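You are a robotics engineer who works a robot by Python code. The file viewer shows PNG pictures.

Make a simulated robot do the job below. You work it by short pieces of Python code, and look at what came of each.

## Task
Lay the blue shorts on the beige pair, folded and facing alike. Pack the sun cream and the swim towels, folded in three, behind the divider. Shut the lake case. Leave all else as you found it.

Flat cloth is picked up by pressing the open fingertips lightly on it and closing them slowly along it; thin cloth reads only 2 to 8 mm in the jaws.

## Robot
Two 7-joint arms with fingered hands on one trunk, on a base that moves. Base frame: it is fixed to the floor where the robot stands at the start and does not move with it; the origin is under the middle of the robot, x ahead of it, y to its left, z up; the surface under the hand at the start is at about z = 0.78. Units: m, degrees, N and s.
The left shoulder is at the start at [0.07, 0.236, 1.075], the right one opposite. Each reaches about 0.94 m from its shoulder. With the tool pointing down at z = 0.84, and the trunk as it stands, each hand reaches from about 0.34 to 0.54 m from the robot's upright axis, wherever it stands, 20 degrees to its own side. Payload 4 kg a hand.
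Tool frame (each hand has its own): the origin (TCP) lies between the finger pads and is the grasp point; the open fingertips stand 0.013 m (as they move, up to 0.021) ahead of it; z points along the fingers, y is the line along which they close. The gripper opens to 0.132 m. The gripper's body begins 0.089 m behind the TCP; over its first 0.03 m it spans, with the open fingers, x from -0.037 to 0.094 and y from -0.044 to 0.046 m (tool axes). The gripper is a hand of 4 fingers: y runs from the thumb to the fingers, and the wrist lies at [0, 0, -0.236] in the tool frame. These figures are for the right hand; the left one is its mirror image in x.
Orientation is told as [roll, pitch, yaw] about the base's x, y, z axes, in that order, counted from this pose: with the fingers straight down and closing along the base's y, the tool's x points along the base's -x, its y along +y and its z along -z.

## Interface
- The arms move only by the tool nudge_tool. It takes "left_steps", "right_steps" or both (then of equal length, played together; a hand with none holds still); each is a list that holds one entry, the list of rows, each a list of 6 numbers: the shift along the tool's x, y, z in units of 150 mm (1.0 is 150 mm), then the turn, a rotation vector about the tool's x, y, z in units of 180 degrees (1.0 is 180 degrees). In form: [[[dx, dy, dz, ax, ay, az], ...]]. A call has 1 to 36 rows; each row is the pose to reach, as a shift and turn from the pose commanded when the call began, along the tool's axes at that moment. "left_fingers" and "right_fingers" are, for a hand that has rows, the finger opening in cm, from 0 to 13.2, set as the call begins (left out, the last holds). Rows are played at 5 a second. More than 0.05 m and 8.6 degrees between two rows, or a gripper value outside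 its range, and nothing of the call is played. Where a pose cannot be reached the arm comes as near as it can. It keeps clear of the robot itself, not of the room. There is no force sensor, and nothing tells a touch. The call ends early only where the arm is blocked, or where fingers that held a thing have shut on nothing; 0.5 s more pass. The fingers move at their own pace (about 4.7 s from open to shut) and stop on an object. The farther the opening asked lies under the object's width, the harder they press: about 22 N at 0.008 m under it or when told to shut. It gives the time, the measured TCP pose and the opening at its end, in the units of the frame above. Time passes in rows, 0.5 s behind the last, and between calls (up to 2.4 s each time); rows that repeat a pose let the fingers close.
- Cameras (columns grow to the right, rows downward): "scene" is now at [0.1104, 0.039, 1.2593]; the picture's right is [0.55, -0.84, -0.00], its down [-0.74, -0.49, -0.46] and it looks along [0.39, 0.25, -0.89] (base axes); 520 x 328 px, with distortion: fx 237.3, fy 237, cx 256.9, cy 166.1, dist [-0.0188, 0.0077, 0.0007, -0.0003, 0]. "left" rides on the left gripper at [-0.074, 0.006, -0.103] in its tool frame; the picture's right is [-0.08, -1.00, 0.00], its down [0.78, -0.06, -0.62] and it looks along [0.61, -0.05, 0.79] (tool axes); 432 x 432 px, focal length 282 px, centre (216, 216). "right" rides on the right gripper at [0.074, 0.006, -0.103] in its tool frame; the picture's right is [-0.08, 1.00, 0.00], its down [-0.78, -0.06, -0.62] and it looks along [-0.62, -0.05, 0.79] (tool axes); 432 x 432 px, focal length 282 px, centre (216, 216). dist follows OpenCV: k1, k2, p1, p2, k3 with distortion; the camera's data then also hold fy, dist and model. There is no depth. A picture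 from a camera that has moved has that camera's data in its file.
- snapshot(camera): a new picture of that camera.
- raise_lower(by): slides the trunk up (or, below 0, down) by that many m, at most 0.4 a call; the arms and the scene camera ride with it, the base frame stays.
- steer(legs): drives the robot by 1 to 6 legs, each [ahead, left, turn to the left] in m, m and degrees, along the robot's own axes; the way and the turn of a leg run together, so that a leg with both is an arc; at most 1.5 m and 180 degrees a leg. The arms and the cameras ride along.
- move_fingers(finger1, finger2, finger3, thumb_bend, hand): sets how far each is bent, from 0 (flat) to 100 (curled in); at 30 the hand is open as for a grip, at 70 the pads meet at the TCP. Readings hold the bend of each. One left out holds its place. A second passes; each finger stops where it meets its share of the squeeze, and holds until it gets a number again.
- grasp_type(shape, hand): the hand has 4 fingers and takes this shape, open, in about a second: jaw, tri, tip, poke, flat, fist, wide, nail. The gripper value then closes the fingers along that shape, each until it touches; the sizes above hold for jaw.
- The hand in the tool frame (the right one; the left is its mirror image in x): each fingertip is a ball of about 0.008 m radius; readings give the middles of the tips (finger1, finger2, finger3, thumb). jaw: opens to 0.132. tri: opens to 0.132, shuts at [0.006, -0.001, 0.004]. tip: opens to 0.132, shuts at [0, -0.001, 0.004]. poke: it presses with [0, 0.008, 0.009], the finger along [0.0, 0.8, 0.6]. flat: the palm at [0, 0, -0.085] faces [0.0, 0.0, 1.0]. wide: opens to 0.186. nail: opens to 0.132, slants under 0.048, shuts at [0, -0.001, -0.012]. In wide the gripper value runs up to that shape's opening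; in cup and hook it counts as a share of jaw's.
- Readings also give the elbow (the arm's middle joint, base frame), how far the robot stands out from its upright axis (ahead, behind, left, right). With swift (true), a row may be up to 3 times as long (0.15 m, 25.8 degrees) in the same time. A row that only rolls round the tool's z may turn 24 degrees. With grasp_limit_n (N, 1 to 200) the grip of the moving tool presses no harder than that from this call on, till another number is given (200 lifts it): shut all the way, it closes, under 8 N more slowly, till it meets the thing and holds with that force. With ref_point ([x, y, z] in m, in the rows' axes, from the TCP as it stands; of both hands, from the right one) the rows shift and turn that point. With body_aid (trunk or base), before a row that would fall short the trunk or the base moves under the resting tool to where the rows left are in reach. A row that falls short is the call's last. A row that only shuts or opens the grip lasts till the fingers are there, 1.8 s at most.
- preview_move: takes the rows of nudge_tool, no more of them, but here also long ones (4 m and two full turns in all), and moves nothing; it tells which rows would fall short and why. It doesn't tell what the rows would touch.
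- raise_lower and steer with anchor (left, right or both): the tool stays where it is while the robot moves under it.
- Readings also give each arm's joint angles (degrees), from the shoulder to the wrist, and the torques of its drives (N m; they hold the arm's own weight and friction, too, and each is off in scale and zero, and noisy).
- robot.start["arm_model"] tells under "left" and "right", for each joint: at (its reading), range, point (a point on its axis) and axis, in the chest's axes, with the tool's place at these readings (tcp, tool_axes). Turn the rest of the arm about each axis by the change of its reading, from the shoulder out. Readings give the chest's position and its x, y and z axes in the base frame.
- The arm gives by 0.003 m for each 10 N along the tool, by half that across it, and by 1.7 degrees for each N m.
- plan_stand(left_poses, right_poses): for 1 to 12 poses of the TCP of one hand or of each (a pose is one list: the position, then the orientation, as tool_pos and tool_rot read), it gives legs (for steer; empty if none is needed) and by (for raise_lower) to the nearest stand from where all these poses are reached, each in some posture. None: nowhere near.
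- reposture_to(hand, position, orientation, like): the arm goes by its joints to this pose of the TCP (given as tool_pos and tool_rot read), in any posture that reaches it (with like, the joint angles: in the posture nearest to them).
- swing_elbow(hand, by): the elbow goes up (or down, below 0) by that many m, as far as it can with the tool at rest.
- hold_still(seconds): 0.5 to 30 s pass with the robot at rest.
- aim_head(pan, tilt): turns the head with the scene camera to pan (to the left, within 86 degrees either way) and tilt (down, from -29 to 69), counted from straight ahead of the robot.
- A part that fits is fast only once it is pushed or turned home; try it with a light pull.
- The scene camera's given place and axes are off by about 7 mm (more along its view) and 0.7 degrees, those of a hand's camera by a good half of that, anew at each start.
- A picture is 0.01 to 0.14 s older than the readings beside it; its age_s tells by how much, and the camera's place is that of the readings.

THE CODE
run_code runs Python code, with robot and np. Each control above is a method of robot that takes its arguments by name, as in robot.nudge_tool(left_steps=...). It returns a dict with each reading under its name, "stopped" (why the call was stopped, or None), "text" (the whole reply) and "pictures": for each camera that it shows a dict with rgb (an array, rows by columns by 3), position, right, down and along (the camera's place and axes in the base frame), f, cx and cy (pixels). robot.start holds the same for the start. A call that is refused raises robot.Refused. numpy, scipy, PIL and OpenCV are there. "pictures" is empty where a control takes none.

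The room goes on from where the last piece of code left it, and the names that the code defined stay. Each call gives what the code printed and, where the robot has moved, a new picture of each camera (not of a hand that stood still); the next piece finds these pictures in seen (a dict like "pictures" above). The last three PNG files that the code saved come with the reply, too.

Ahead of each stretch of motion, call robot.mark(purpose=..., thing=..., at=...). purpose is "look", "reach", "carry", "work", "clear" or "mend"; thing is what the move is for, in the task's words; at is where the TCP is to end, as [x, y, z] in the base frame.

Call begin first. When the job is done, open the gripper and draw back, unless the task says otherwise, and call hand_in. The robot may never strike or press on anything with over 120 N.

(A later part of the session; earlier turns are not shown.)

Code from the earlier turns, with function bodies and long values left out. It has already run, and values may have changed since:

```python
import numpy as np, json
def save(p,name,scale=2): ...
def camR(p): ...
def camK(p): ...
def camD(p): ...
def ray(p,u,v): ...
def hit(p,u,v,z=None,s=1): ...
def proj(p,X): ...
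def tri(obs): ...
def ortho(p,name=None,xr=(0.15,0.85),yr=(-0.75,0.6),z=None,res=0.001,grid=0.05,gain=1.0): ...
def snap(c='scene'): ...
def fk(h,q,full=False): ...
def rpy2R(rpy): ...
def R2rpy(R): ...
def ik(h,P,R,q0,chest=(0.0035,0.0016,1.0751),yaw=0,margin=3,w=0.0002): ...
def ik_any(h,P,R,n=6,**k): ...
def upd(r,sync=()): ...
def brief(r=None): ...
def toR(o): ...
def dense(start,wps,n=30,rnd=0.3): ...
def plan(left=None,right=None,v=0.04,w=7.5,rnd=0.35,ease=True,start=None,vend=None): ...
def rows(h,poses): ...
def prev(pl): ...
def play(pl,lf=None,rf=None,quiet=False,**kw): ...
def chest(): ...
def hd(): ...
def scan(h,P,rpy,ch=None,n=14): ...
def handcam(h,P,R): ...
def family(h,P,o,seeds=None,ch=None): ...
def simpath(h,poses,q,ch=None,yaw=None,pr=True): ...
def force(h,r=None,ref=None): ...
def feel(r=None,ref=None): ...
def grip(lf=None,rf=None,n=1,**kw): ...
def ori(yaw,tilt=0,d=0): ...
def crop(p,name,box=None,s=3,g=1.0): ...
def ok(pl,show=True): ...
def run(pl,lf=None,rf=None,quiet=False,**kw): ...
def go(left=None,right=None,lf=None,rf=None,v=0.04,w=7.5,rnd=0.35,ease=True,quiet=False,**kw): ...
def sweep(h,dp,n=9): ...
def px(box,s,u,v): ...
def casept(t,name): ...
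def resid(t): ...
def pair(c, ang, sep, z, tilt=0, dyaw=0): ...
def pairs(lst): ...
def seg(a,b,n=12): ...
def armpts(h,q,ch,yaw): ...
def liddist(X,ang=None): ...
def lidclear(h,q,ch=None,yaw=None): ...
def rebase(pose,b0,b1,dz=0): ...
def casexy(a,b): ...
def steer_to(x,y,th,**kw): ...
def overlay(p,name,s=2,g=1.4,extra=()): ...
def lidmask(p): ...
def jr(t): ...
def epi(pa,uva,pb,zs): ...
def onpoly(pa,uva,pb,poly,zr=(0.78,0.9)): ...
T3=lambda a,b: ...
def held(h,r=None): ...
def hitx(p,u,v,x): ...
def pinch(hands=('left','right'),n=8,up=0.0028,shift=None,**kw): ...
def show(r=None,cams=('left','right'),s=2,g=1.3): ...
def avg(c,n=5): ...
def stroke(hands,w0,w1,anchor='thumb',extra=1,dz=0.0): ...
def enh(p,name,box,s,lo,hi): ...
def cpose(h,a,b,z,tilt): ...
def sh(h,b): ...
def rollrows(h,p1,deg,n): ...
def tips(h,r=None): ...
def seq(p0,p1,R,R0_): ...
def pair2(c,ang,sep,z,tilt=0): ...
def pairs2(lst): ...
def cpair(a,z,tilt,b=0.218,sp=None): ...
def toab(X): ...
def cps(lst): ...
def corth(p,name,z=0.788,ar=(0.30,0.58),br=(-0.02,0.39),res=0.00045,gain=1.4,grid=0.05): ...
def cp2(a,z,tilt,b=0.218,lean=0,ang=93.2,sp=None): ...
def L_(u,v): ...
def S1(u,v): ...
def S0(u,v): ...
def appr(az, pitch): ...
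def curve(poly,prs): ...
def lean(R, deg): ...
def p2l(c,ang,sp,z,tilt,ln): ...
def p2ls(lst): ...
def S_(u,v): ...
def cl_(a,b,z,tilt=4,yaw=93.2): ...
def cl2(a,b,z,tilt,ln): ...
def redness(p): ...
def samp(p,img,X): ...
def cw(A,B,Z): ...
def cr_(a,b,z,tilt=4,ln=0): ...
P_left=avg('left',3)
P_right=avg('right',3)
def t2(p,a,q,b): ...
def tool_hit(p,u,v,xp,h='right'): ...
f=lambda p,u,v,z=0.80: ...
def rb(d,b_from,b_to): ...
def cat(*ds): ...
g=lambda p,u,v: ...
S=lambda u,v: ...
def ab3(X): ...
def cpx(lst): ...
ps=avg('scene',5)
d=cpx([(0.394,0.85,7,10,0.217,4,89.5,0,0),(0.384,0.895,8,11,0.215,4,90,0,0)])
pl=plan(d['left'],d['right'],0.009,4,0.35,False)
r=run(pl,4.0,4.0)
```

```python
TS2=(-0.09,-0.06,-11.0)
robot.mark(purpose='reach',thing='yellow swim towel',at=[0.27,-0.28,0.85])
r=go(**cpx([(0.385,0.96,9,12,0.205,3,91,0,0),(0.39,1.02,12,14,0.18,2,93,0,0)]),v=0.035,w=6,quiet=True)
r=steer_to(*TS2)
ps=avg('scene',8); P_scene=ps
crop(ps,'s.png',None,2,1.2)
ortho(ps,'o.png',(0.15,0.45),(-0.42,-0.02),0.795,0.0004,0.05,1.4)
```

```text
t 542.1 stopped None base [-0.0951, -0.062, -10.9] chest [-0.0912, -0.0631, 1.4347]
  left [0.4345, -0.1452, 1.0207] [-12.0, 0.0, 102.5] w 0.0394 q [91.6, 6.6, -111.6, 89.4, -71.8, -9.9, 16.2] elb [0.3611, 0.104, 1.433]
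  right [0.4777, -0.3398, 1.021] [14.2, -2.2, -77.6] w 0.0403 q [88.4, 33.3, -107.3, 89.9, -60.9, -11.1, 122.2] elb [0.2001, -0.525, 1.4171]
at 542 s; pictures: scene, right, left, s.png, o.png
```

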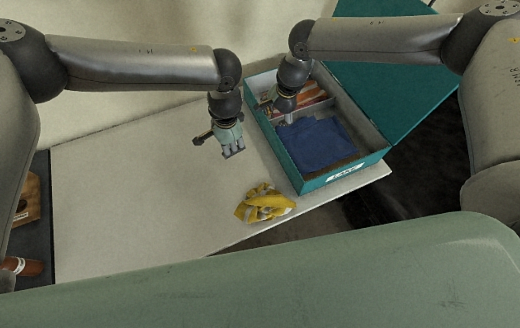

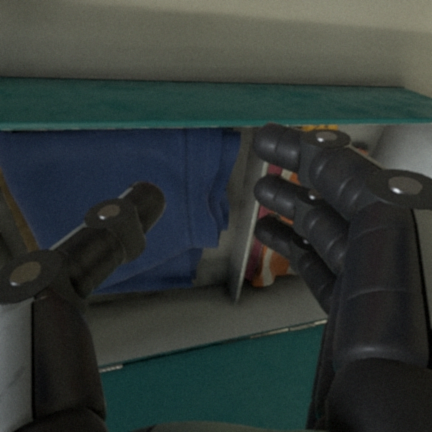

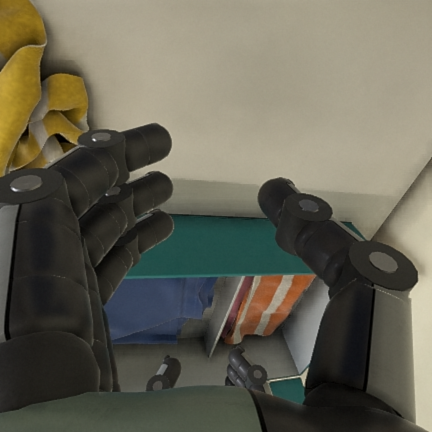

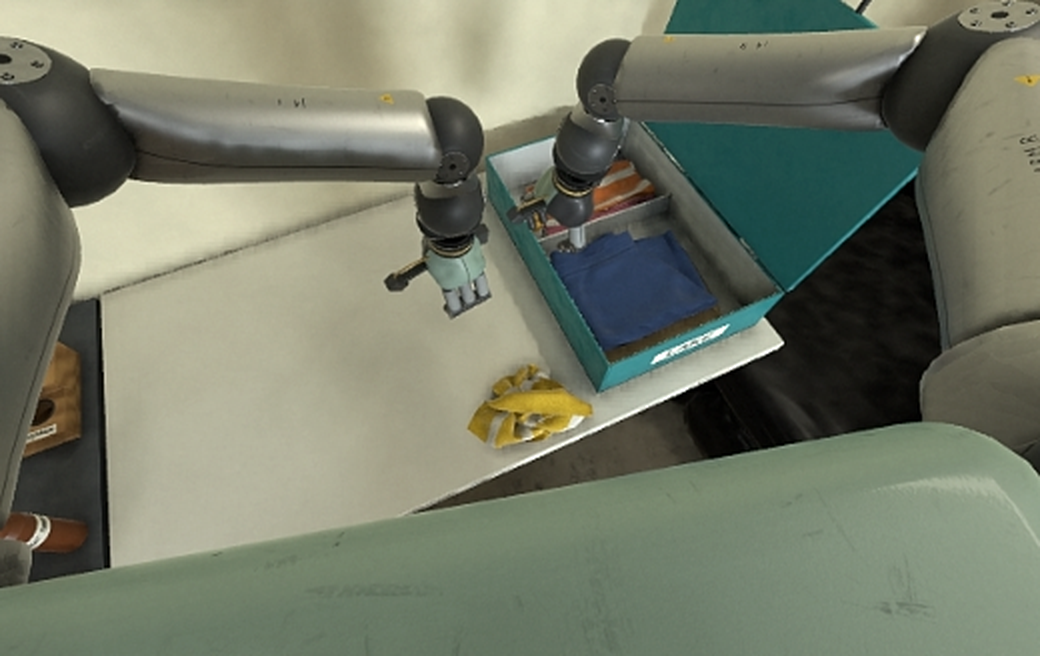

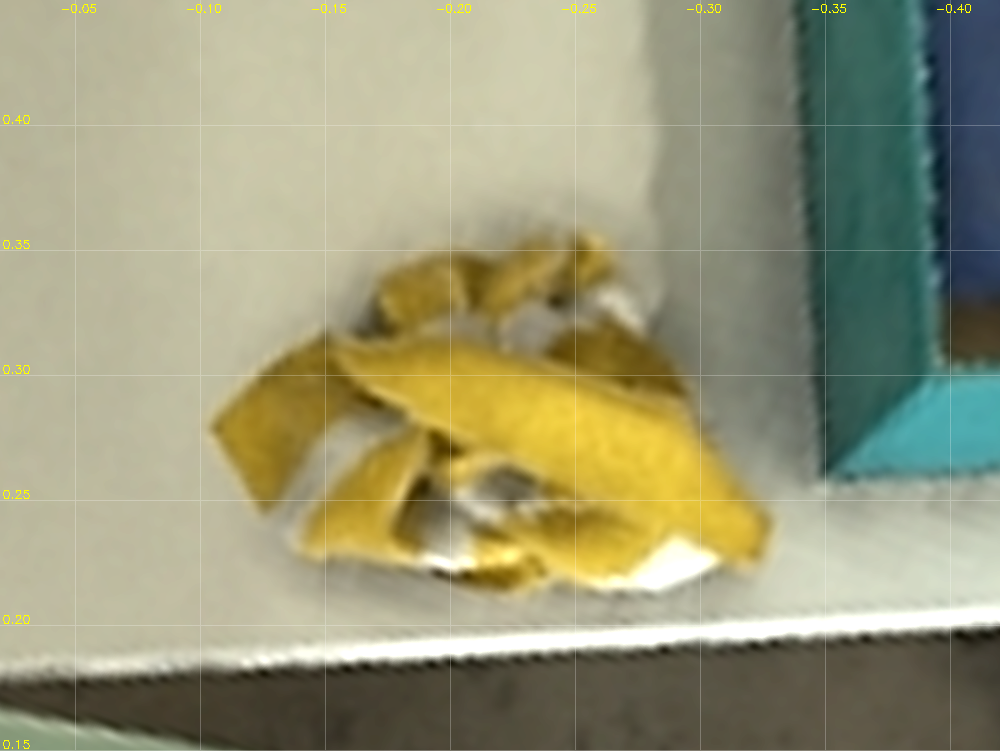

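```python
Lh=(np.array([0.28,-0.115,0.92]),ori(118,0,0)); Rh=(np.array([0.255,-0.285,0.935]),ori(-105,0,0))
pl=plan([(np.array([0.34,-0.125,1.0]),ori(110,5,10)),Lh],[(np.array([0.33,-0.295,1.0]),ori(-92,6,5)),Rh],0.04,7)
if ok(pl):
    r=run(pl)
    show(cams=('left','right'))
```

```text
t 544.3 stopped None base [-0.095, -0.0621, -10.9] chest [-0.0911, -0.0635, 1.4338]
  left [0.2802, -0.1153, 0.9202] [0.1, -0.1, 118.2] w 0.0394 q [78.5, 10.8, -114.9, 102.9, -65.8, -17.0, 39.8] elb [0.3539, 0.1309, 1.352]
  right [0.2552, -0.285, 0.9345] [0.0, -0.2, -105.0] w 0.0403 q [75.9, 36.0, -109.5, 114.5, -69.0, -21.9, 170.8] elb [0.1779, -0.536, 1.3511]
at 544 s; pictures: scene, right, left, l.png, r.png
```

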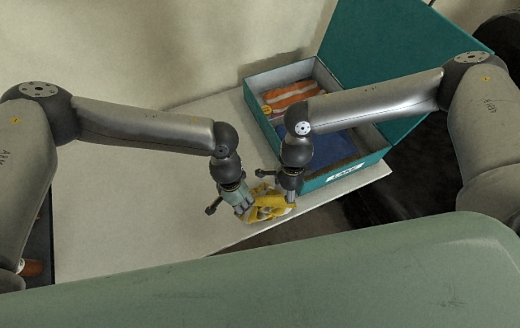

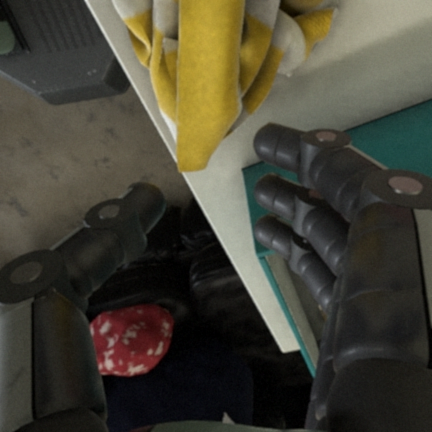

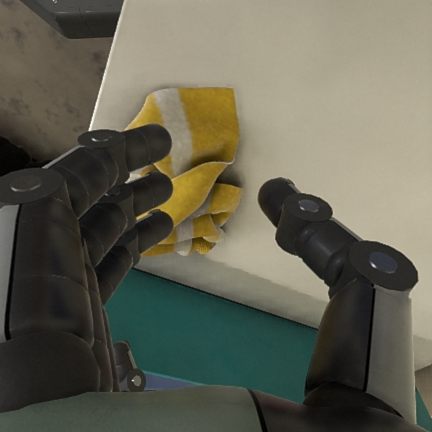

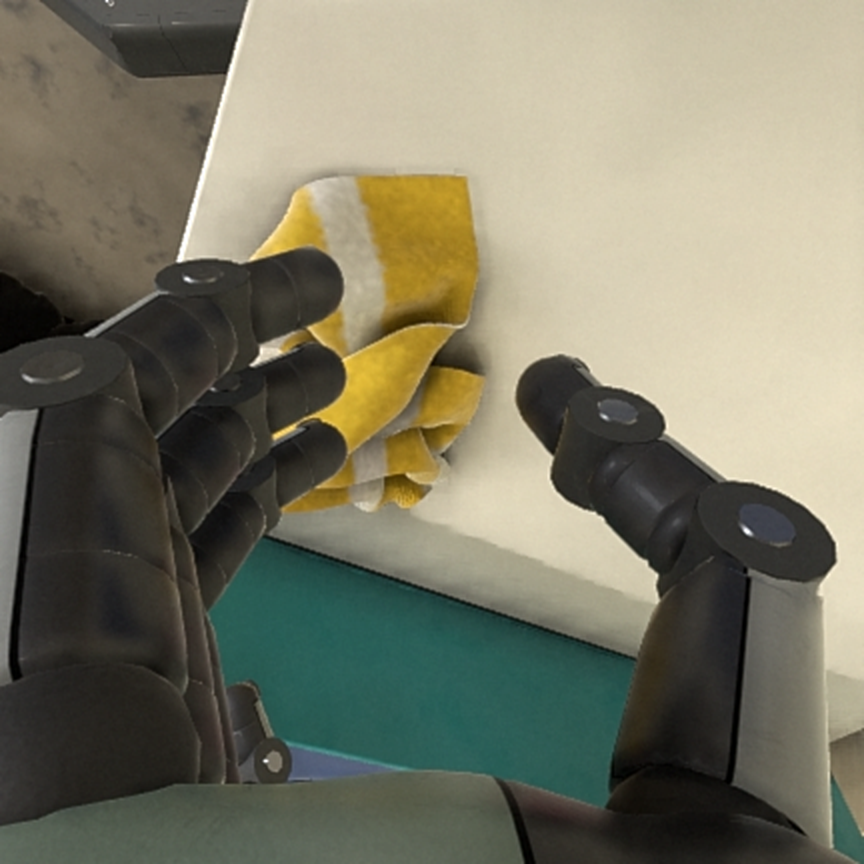

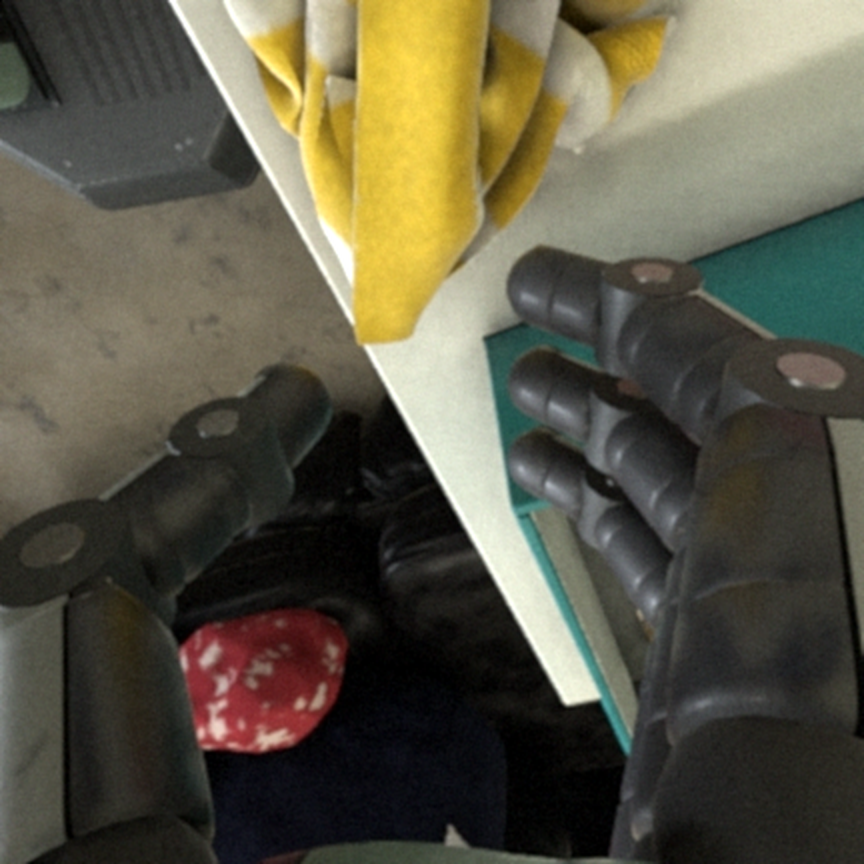

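```python
def so(x,y,z=0.795):
    uv=proj(ps,np.array([[x,y,z]]))[0]; return (ps,uv[0],uv[1])
print('R corner',tri([(P_right,358,342,2),so(0.224,-0.321)]))
print('R corner far',tri([(P_right,413,340,2),so(0.242,-0.329)]))
print('R bend',tri([(P_right,478,225,2),so(0.286,-0.293)]))
print('L corner',tri([(P_left,468,177,2),so(0.278,-0.104)]))
print('L bend',tri([(P_left,466,324,2),so(0.318,-0.15)]))
for z in (0.784,): print('L',[hit(P_left,u,v,z,2)[:2].round(3).tolist() for u,v in [(468,177),(476,280),(356,177),(380,280),(310,185)]])
for z in (0.81,0.825): print('R',z,[hit(P_right,u,v,z,2)[:2].round(3).tolist() for u,v in [(358,342),(413,340),(478,225),(356,225),(358,5),(488,5)]])
pr_=avg('right',5); crop(pr_,'r.png',(110,0,330,220),4,1.0)
crop(ps,'s.png',(225,170,305,235),12,1.1)
```

```text
R corner (array([ 0.21419733, -0.31009665,  0.83526811]), [7.929464685541692e-05, 7.929464685548339e-05])
R corner far (array([ 0.23363657, -0.32030545,  0.82729912]), [0.0004545554362325878, 0.0004545554362327242])
R bend (array([ 0.27347933, -0.28299562,  0.83326225]), [0.0008761492908533138, 0.0008761492908534843])
L corner (array([ 0.29263621, -0.1029036 ,  0.7411457 ]), [0.0024960386206014733, 0.0024960386206013783])
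L bend (array([ 0.32342561, -0.15105931,  0.77555152]), [0.0014836465444761813, 0.0014836465444761728])
L [[0.283, -0.094], [0.31, -0.127], [0.245, -0.118], [0.275, -0.15], [0.231, -0.131]]
R 0.81 [[0.206, -0.322], [0.23, -0.33], [0.273, -0.29], [0.227, -0.274], [0.256, -0.21], [0.295, -0.224]]
R 0.825 [[0.211, -0.315], [0.233, -0.322], [0.273, -0.285], [0.23, -0.27], [0.258, -0.21], [0.294, -0.223]]
at 544 s; pictures: r.png, s.png
```

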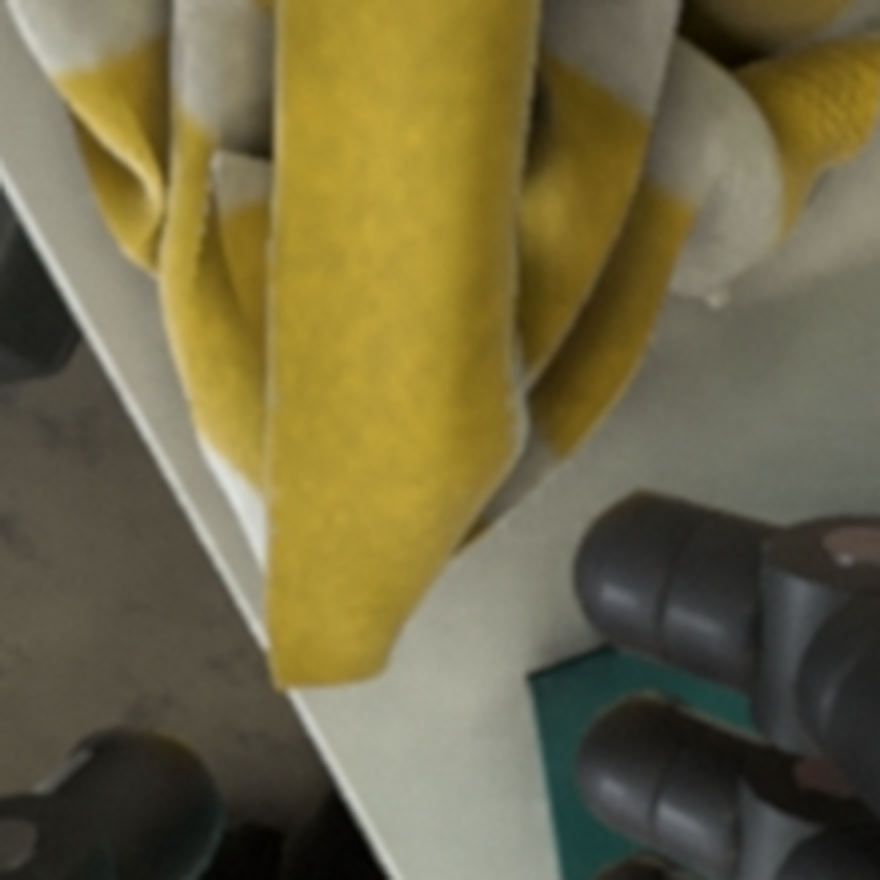

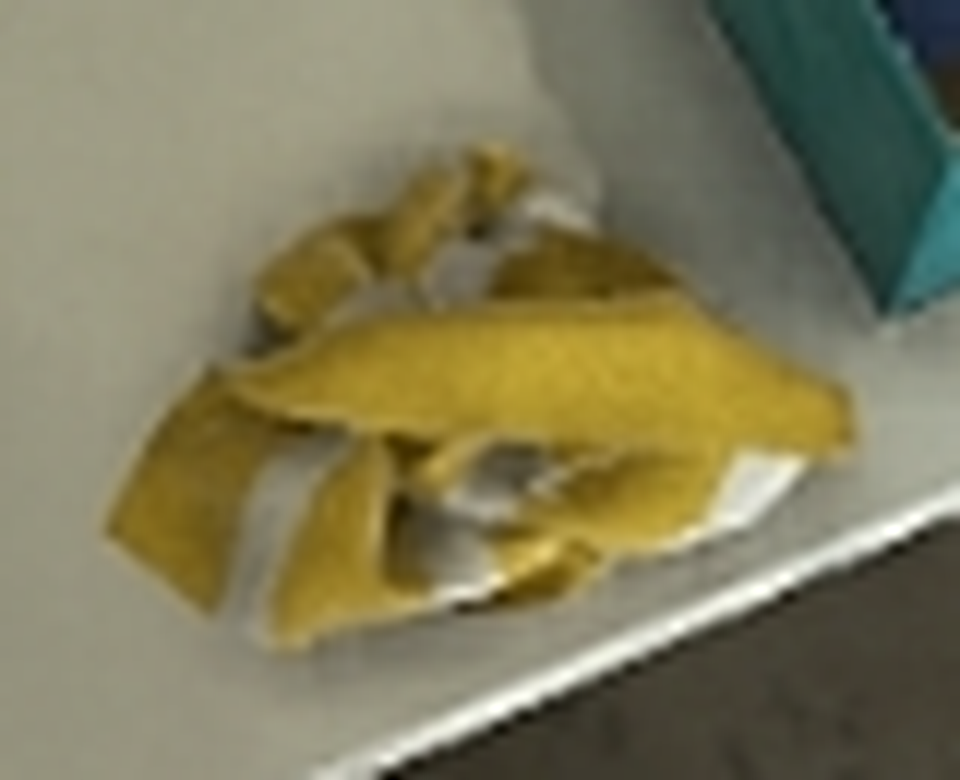

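```python
robot.mark(purpose='reach',thing='yellow swim towel',at=[0.238,-0.291,0.827])
RL=ori(118,-1.5,28); RR=lean(ori(-91,0,0),-4)
print(RR[:,2])
pl=plan([(np.array([0.277,-0.127,0.85]),RL),(np.array([0.277,-0.128,0.791]),RL)],[(np.array([0.240,-0.290,0.885]),RR),(np.array([0.2395,-0.291,0.827]),RR)],0.025,6)
if ok(pl):
    r=run(pl,2.8,4.4)
    print(tips('left').round(3),tips('right').round(3))
    show()
```

```text
[ 0.00390579 -0.06964704 -0.99756405]
t 546.8 stopped None base [-0.095, -0.0621, -10.9] chest [-0.0922, -0.0631, 1.4344]
  left [0.2783, -0.1286, 0.7948] [1.1, 0.1, 118.0] w 0.0286 q [65.1, 5.1, -121.0, 81.1, -53.0, -18.9, 24.8] elb [0.321, 0.1039, 1.2731]
  right [0.2404, -0.2904, 0.827] [0.3, -3.9, -91.0] w 0.0438 q [66.1, 29.8, -116.8, 100.2, -57.8, -29.3, 148.8] elb [0.18, -0.5039, 1.2939]
[[ 0.248 -0.119  0.79 ]
 [ 0.259 -0.139  0.79 ]
 [ 0.269 -0.16   0.79 ]
 [ 0.299 -0.118  0.791]] [[ 0.271 -0.268  0.821]
 [ 0.271 -0.291  0.822]
 [ 0.27  -0.313  0.824]
 [ 0.209 -0.29   0.824]]
at 547 s; pictures: scene, right, left, l.png, r.png
```

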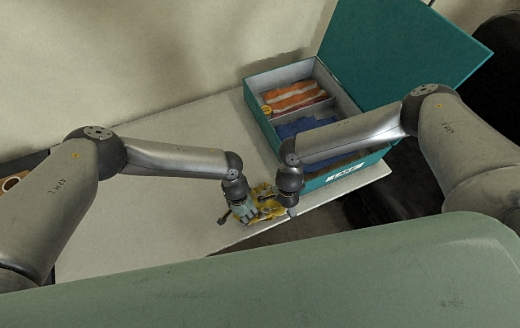

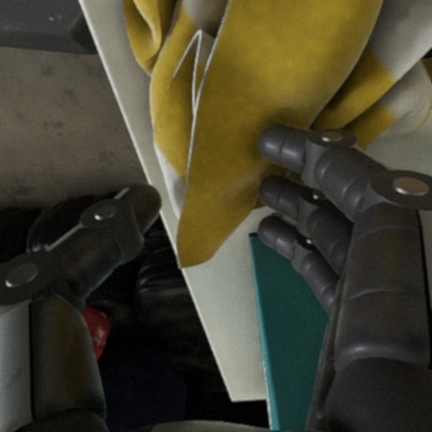

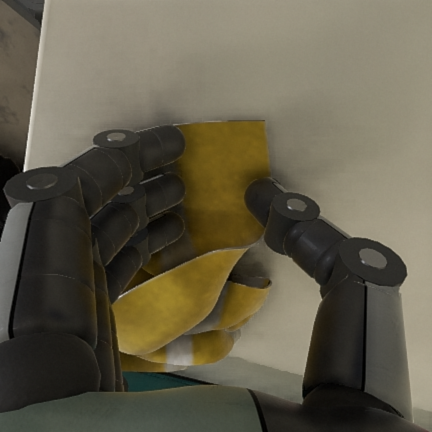

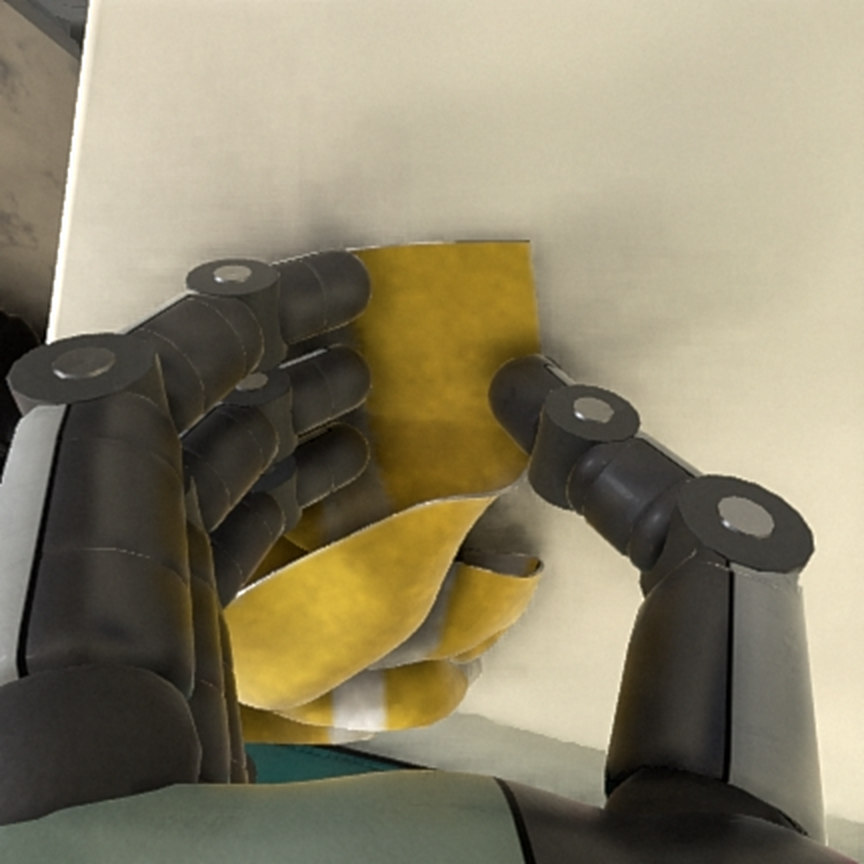

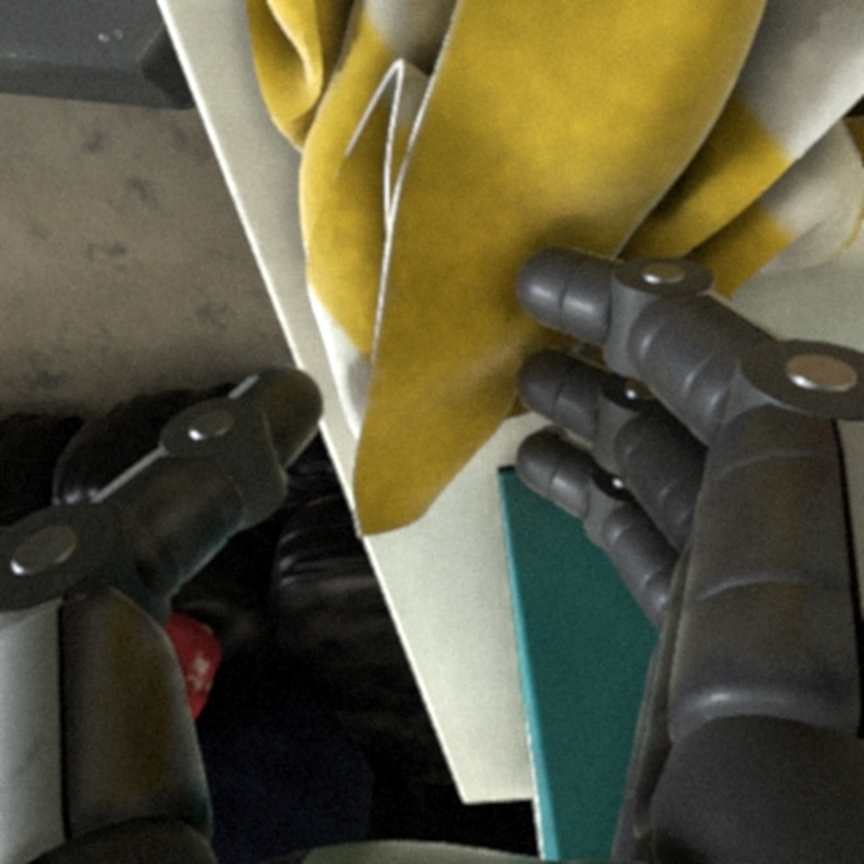

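```python
print(tri([(pr_,358,342,2),(P_right,360,534,2)]))
print(tri([(pr_,413,340,2),(P_right,417,520,2)]))
print(tri([(pr_,328,77,2),(P_right,400,62,2)]))
print(tri([(P_right,360,534,2),so(0.224,-0.321)]))
```

```text
(array([ 0.22157085, -0.30220859,  0.85129469]), [0.0020512539462079656, 0.002051253946207894])
(array([ 0.23465965, -0.3167621 ,  0.83560708]), [0.0009268565408091751, 0.000926856540809186])
(array([ 0.24148564, -0.22370247,  0.82649399]), [0.0003138337726631118, 0.000313833772663147])
(array([ 0.21702396, -0.3111606 ,  0.84033105]), [0.004540931681606036, 0.0045409316816059295])
at 547 s; pictures: none, as the robot has not moved
```

```python
pinch(n=10,shift={'left':[0,0,0],'right':[0.002,0,-0.005]})
show()
```

```text
left {'dy': np.float64(0.0166), 'dz': np.float64(0.0039), 'dist': np.float64(0.0171)} 0.0 [74.0, 70.0, 74.0, 69.0]
right {'dy': np.float64(0.017), 'dz': np.float64(0.0038), 'dist': np.float64(0.0174)} 0.0 [76.0, 69.0, 75.0, 70.0]
at 552 s; pictures: scene, right, left, l.png, r.png
```

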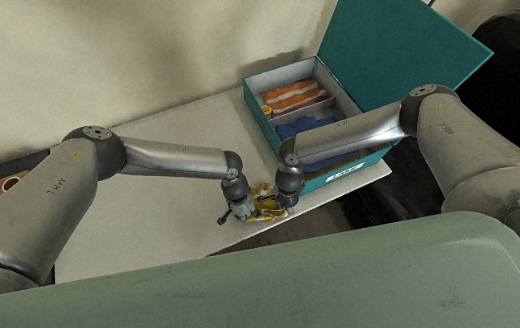

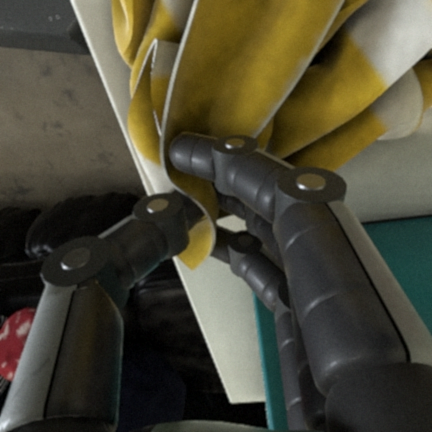

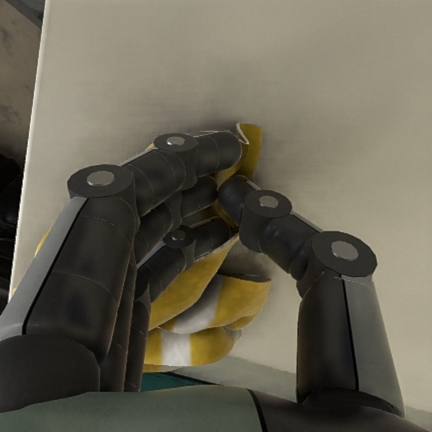

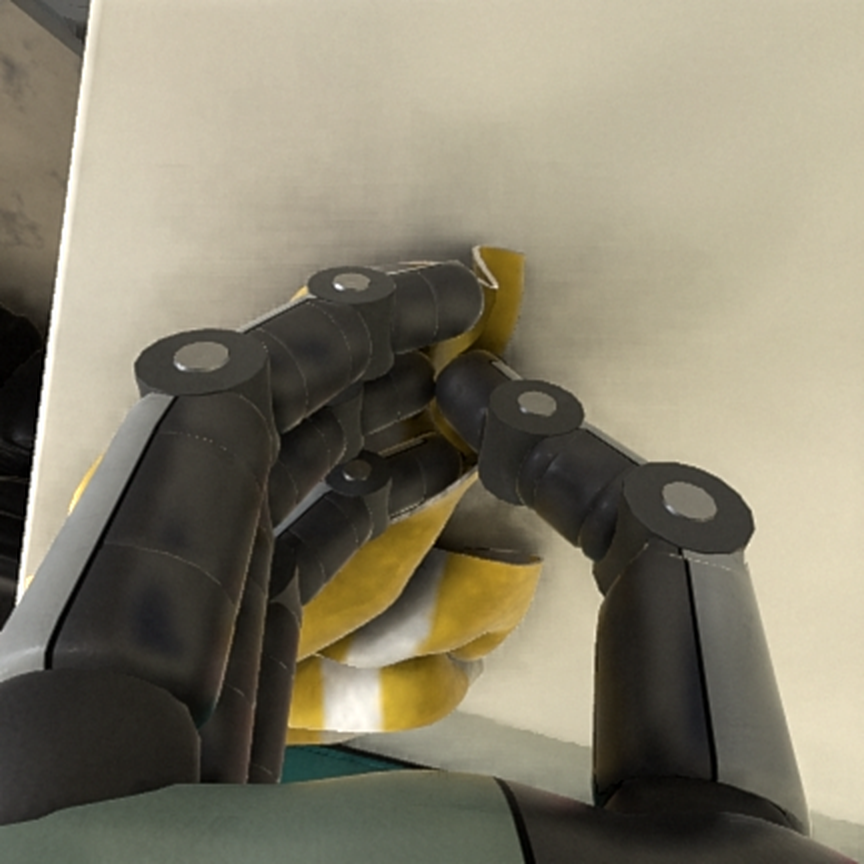

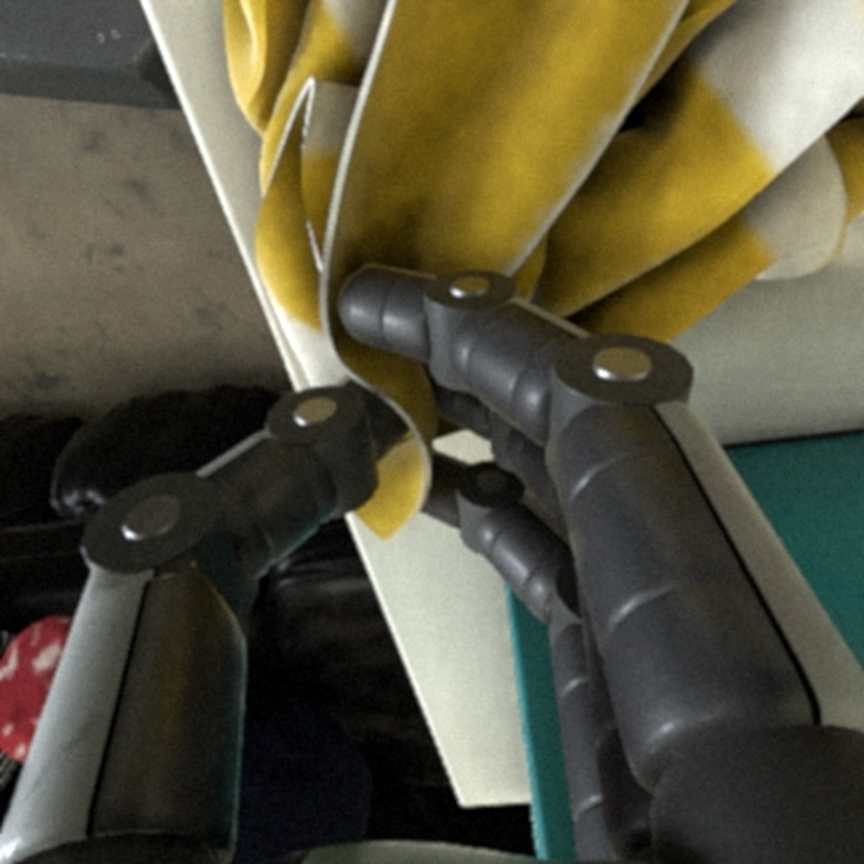

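```python
cy=-0.12; s2=0.205
robot.mark(purpose='work',thing='yellow swim towel',at=[0.59,cy-0.1,1.22])
d=p2ls([((0.27,-0.195),82,0.185,0.91,2,2),((0.34,-0.16),90,0.2,1.06,16,0),((0.48,-0.13),93,s2,1.19,34,0),((0.585,cy),93,s2,1.225,45,0)])
d['left'][0]=(d['left'][0][0],ori(105,2,10))
pl=plan(d['left'],d['right'],0.033,6)
if ok(pl):
    r=run(pl)
    show(cams=('left','right'))
    crop(snap('scene'),'s.png',(130,20,330,220),4,1.2)
```

```text
t 556.8 stopped None base [-0.095, -0.0621, -10.9] chest [-0.0899, -0.0627, 1.435]
  left [0.5803, -0.018, 1.2244] [-44.9, -0.1, 92.9] w 0.0 q [118.6, 25.1, -121.6, 110.3, -68.3, -27.1, 6.1] elb [0.328, 0.224, 1.577]
  right [0.5909, -0.2221, 1.2245] [45.1, -0.2, -87.2] w 0.0 q [100.2, 24.5, -99.3, 96.6, -58.7, -29.6, 143.3] elb [0.227, -0.4801, 1.4891]
at 560 s; pictures: scene, right, left, l.png, r.png, s.png
```

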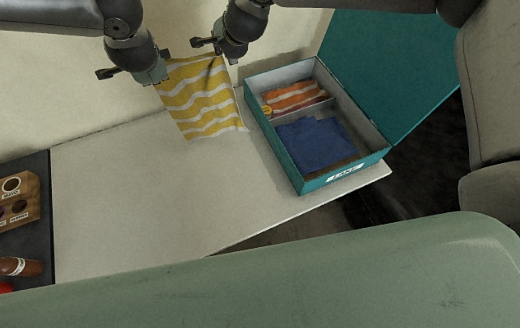

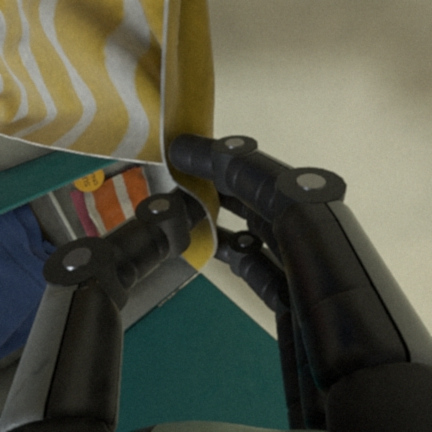

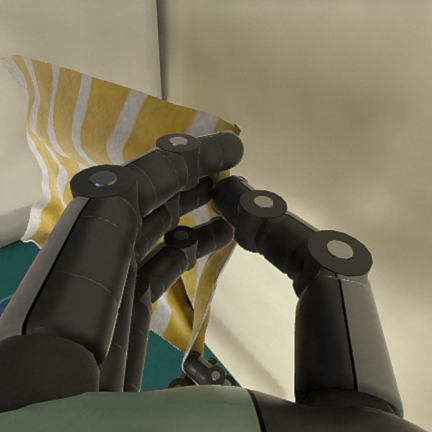

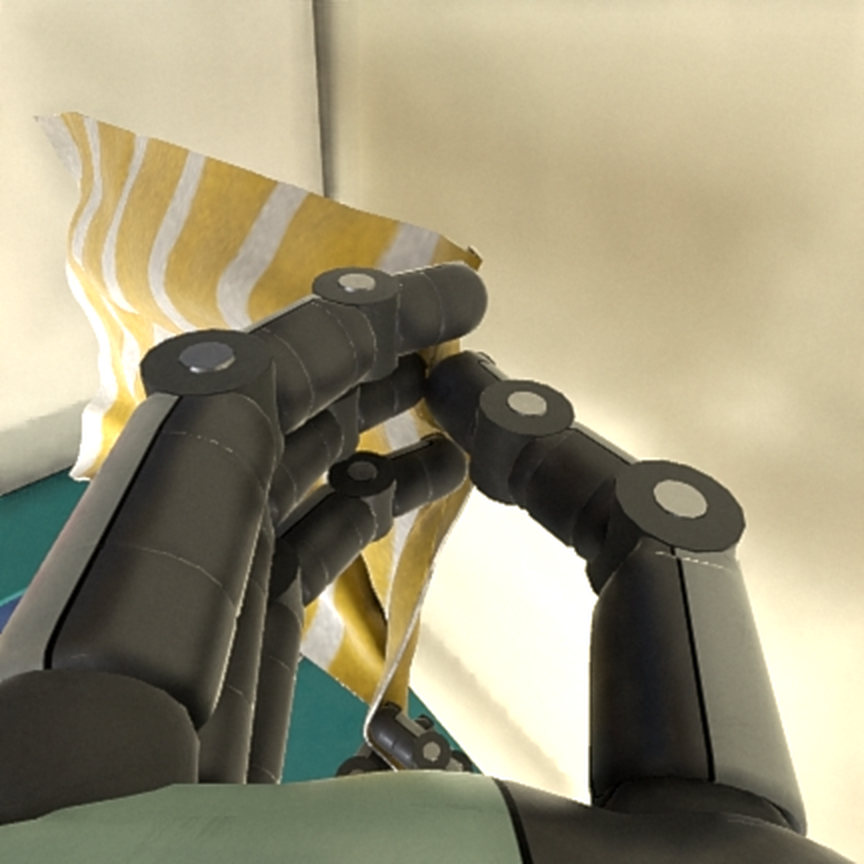

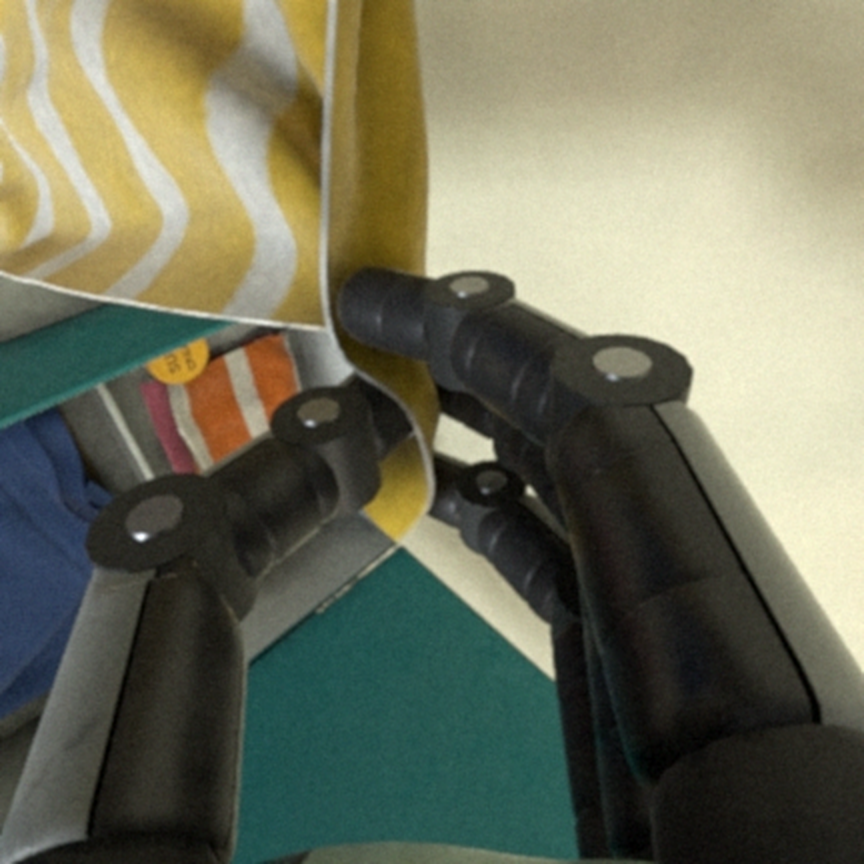

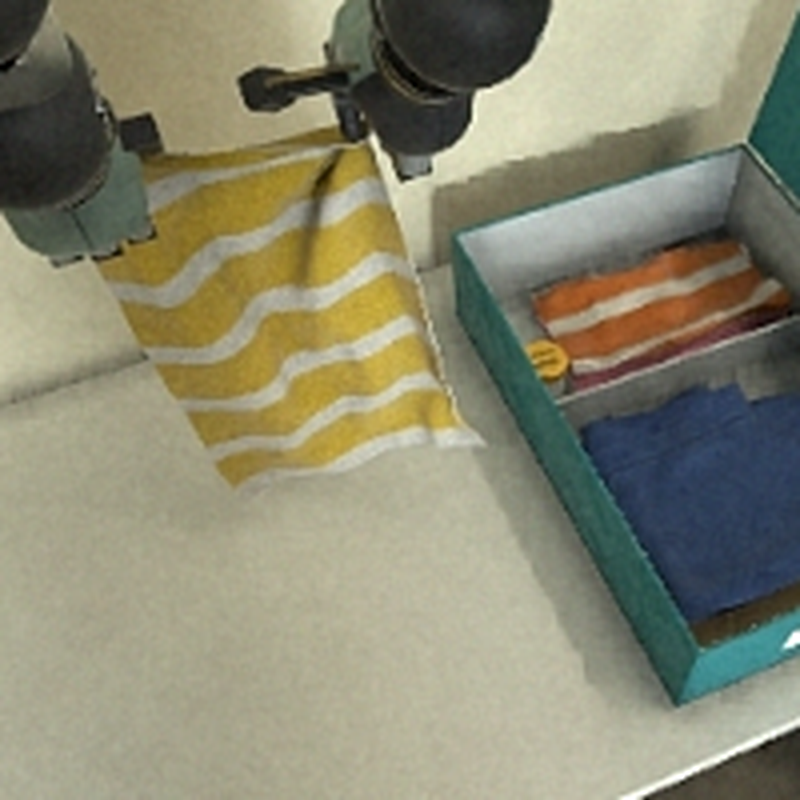

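```python
def PL(x,y,z,t,yaw=93): return (np.array([x,y,z]),ori(yaw,t,3))
def PR(x,y,z,t,yaw=93): return (np.array([x,y,z]),ori(yaw-180,t,3))
robot.mark(purpose='work',thing='yellow swim towel',at=[0.305,-0.205,0.81])
Lw=[PL(0.615,0.008,1.20,45),PL(0.61,0.008,1.165,43),PL(0.56,0.005,1.135,38),PL(0.42,-0.002,0.995,20),PL(0.30,-0.008,0.865,5),PL(0.245,-0.011,0.812,-2)]
Rw=[PR(0.625,-0.188,1.15,42),PR(0.62,-0.188,1.112,40),PR(0.575,-0.19,1.085,35),PR(0.45,-0.197,0.96,18),PR(0.35,-0.202,0.853,5,96),PR(0.305,-0.205,0.812,0,98)]
pl=plan(Lw,Rw,0.03,6)
if ok(pl):
    r=run(pl)
    show(cams=('scene','right'))
    ortho(P_scene,'o.png',(0.15,0.70),(-0.4,0.15),0.785,0.0007,0.05,1.2)
```

```text
t 564.7 stopped None base [-0.095, -0.0621, -10.9] chest [-0.0908, -0.062, 1.4351]
  left [0.2454, -0.011, 0.8118] [2.0, 0.3, 93.0] w 0.0 q [68.0, 22.6, -125.8, 101.8, -48.9, -26.5, -1.3] elb [0.3311, 0.2103, 1.294]
  right [0.3055, -0.204, 0.8113] [0.1, 0.1, -82.2] w 0.0 q [65.7, 15.5, -115.4, 83.9, -55.6, -20.2, 139.2] elb [0.2191, -0.4269, 1.2821]
at 565 s; pictures: scene, right, left, s.png, r.png, o.png
```

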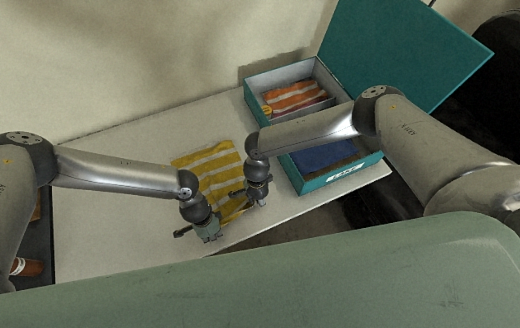

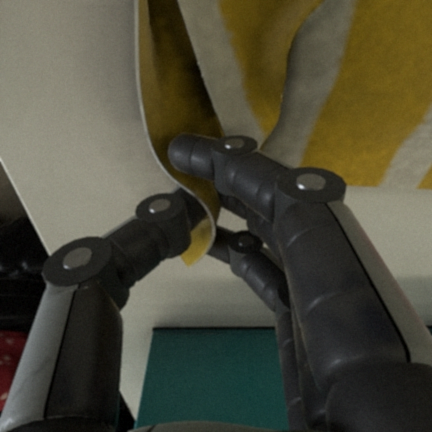

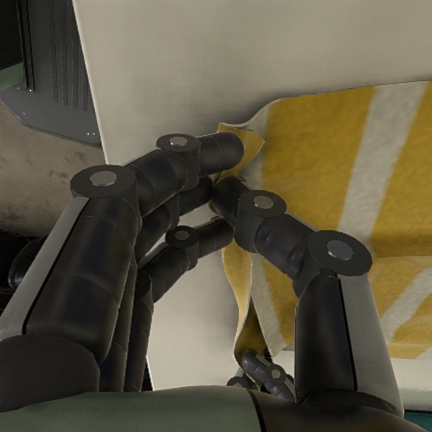

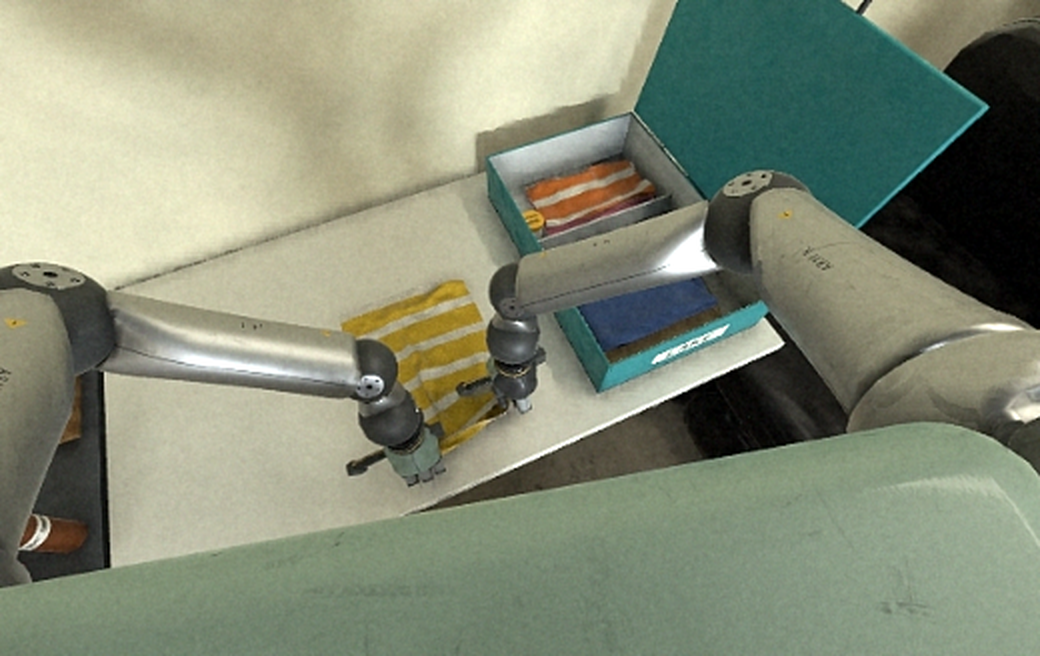

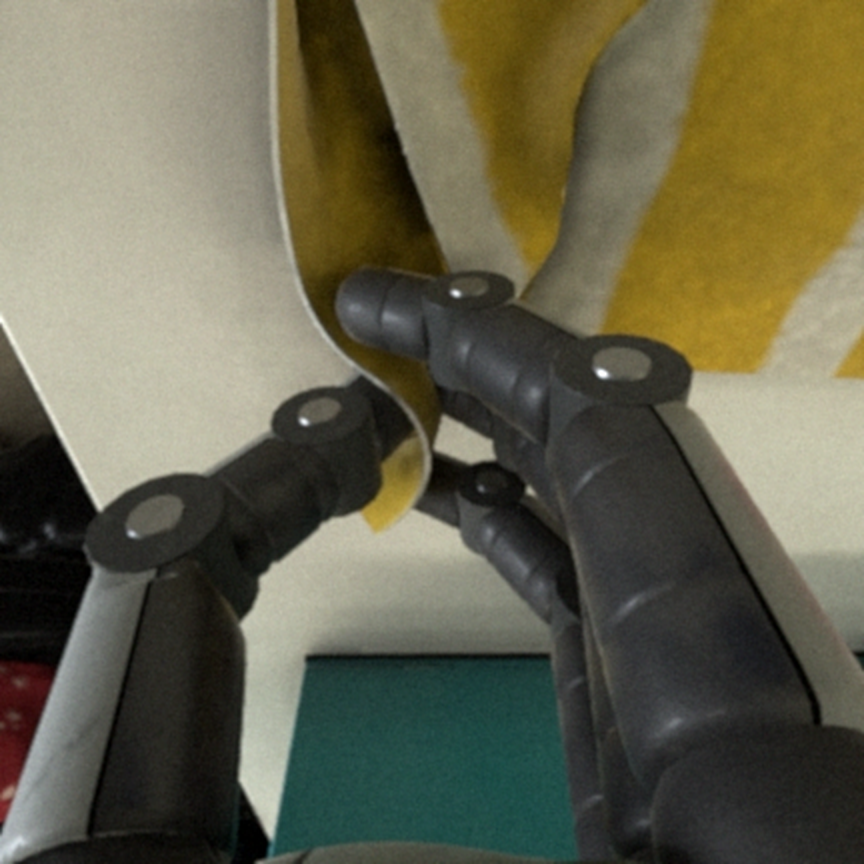

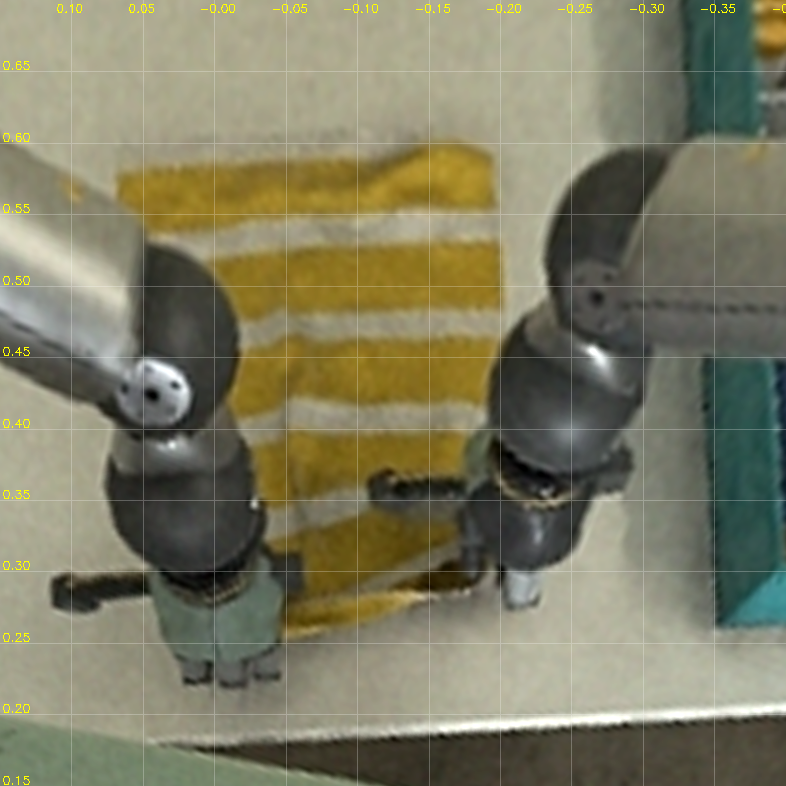

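```python
r=go(left=[PL(0.230,0.006,0.808,-3)],right=[PR(0.268,-0.203,0.808,-2,97)],v=0.018,w=5,quiet=True)
pl=plan([PL(0.222,0.007,0.818,-3)],[PR(0.255,-0.204,0.818,-3,96)],0.003,6,0.35,False); print(len(pl['left']))
r=run(pl,3.2,3.2,quiet=True)
robot.mark(purpose='reach',thing='yellow swim towel',at=[0.345,-0.17,0.791])
r=go(left=[PL(0.225,0.007,0.865,-2),PL(0.33,0.008,0.868,0,94)],right=[PR(0.255,-0.20,0.868,-2,95),PR(0.342,-0.172,0.868,0,94)],v=0.03,w=6)
show(cams=('left','right'))
ortho(P_left,'o.png',(0.18,0.52),(-0.27,0.13),0.784,0.0005,0.05,1.2)
```

```text
6
t 569.5 stopped None base [-0.095, -0.0621, -10.9] chest [-0.0901, -0.0616, 1.4341]
  left [0.3303, 0.0081, 0.8676] [0.1, 0.0, 94.0] w 0.0329 q [75.0, 29.4, -119.5, 102.1, -55.9, -20.2, -5.3] elb [0.339, 0.246, 1.338]
  right [0.3423, -0.1714, 0.8678] [-0.2, -0.3, -85.9] w 0.0317 q [70.6, 11.0, -110.4, 83.1, -64.1, -16.2, 147.2] elb [0.2398, -0.4022, 1.3091]
at 569 s; pictures: scene, right, left, l.png, r.png, o.png
```

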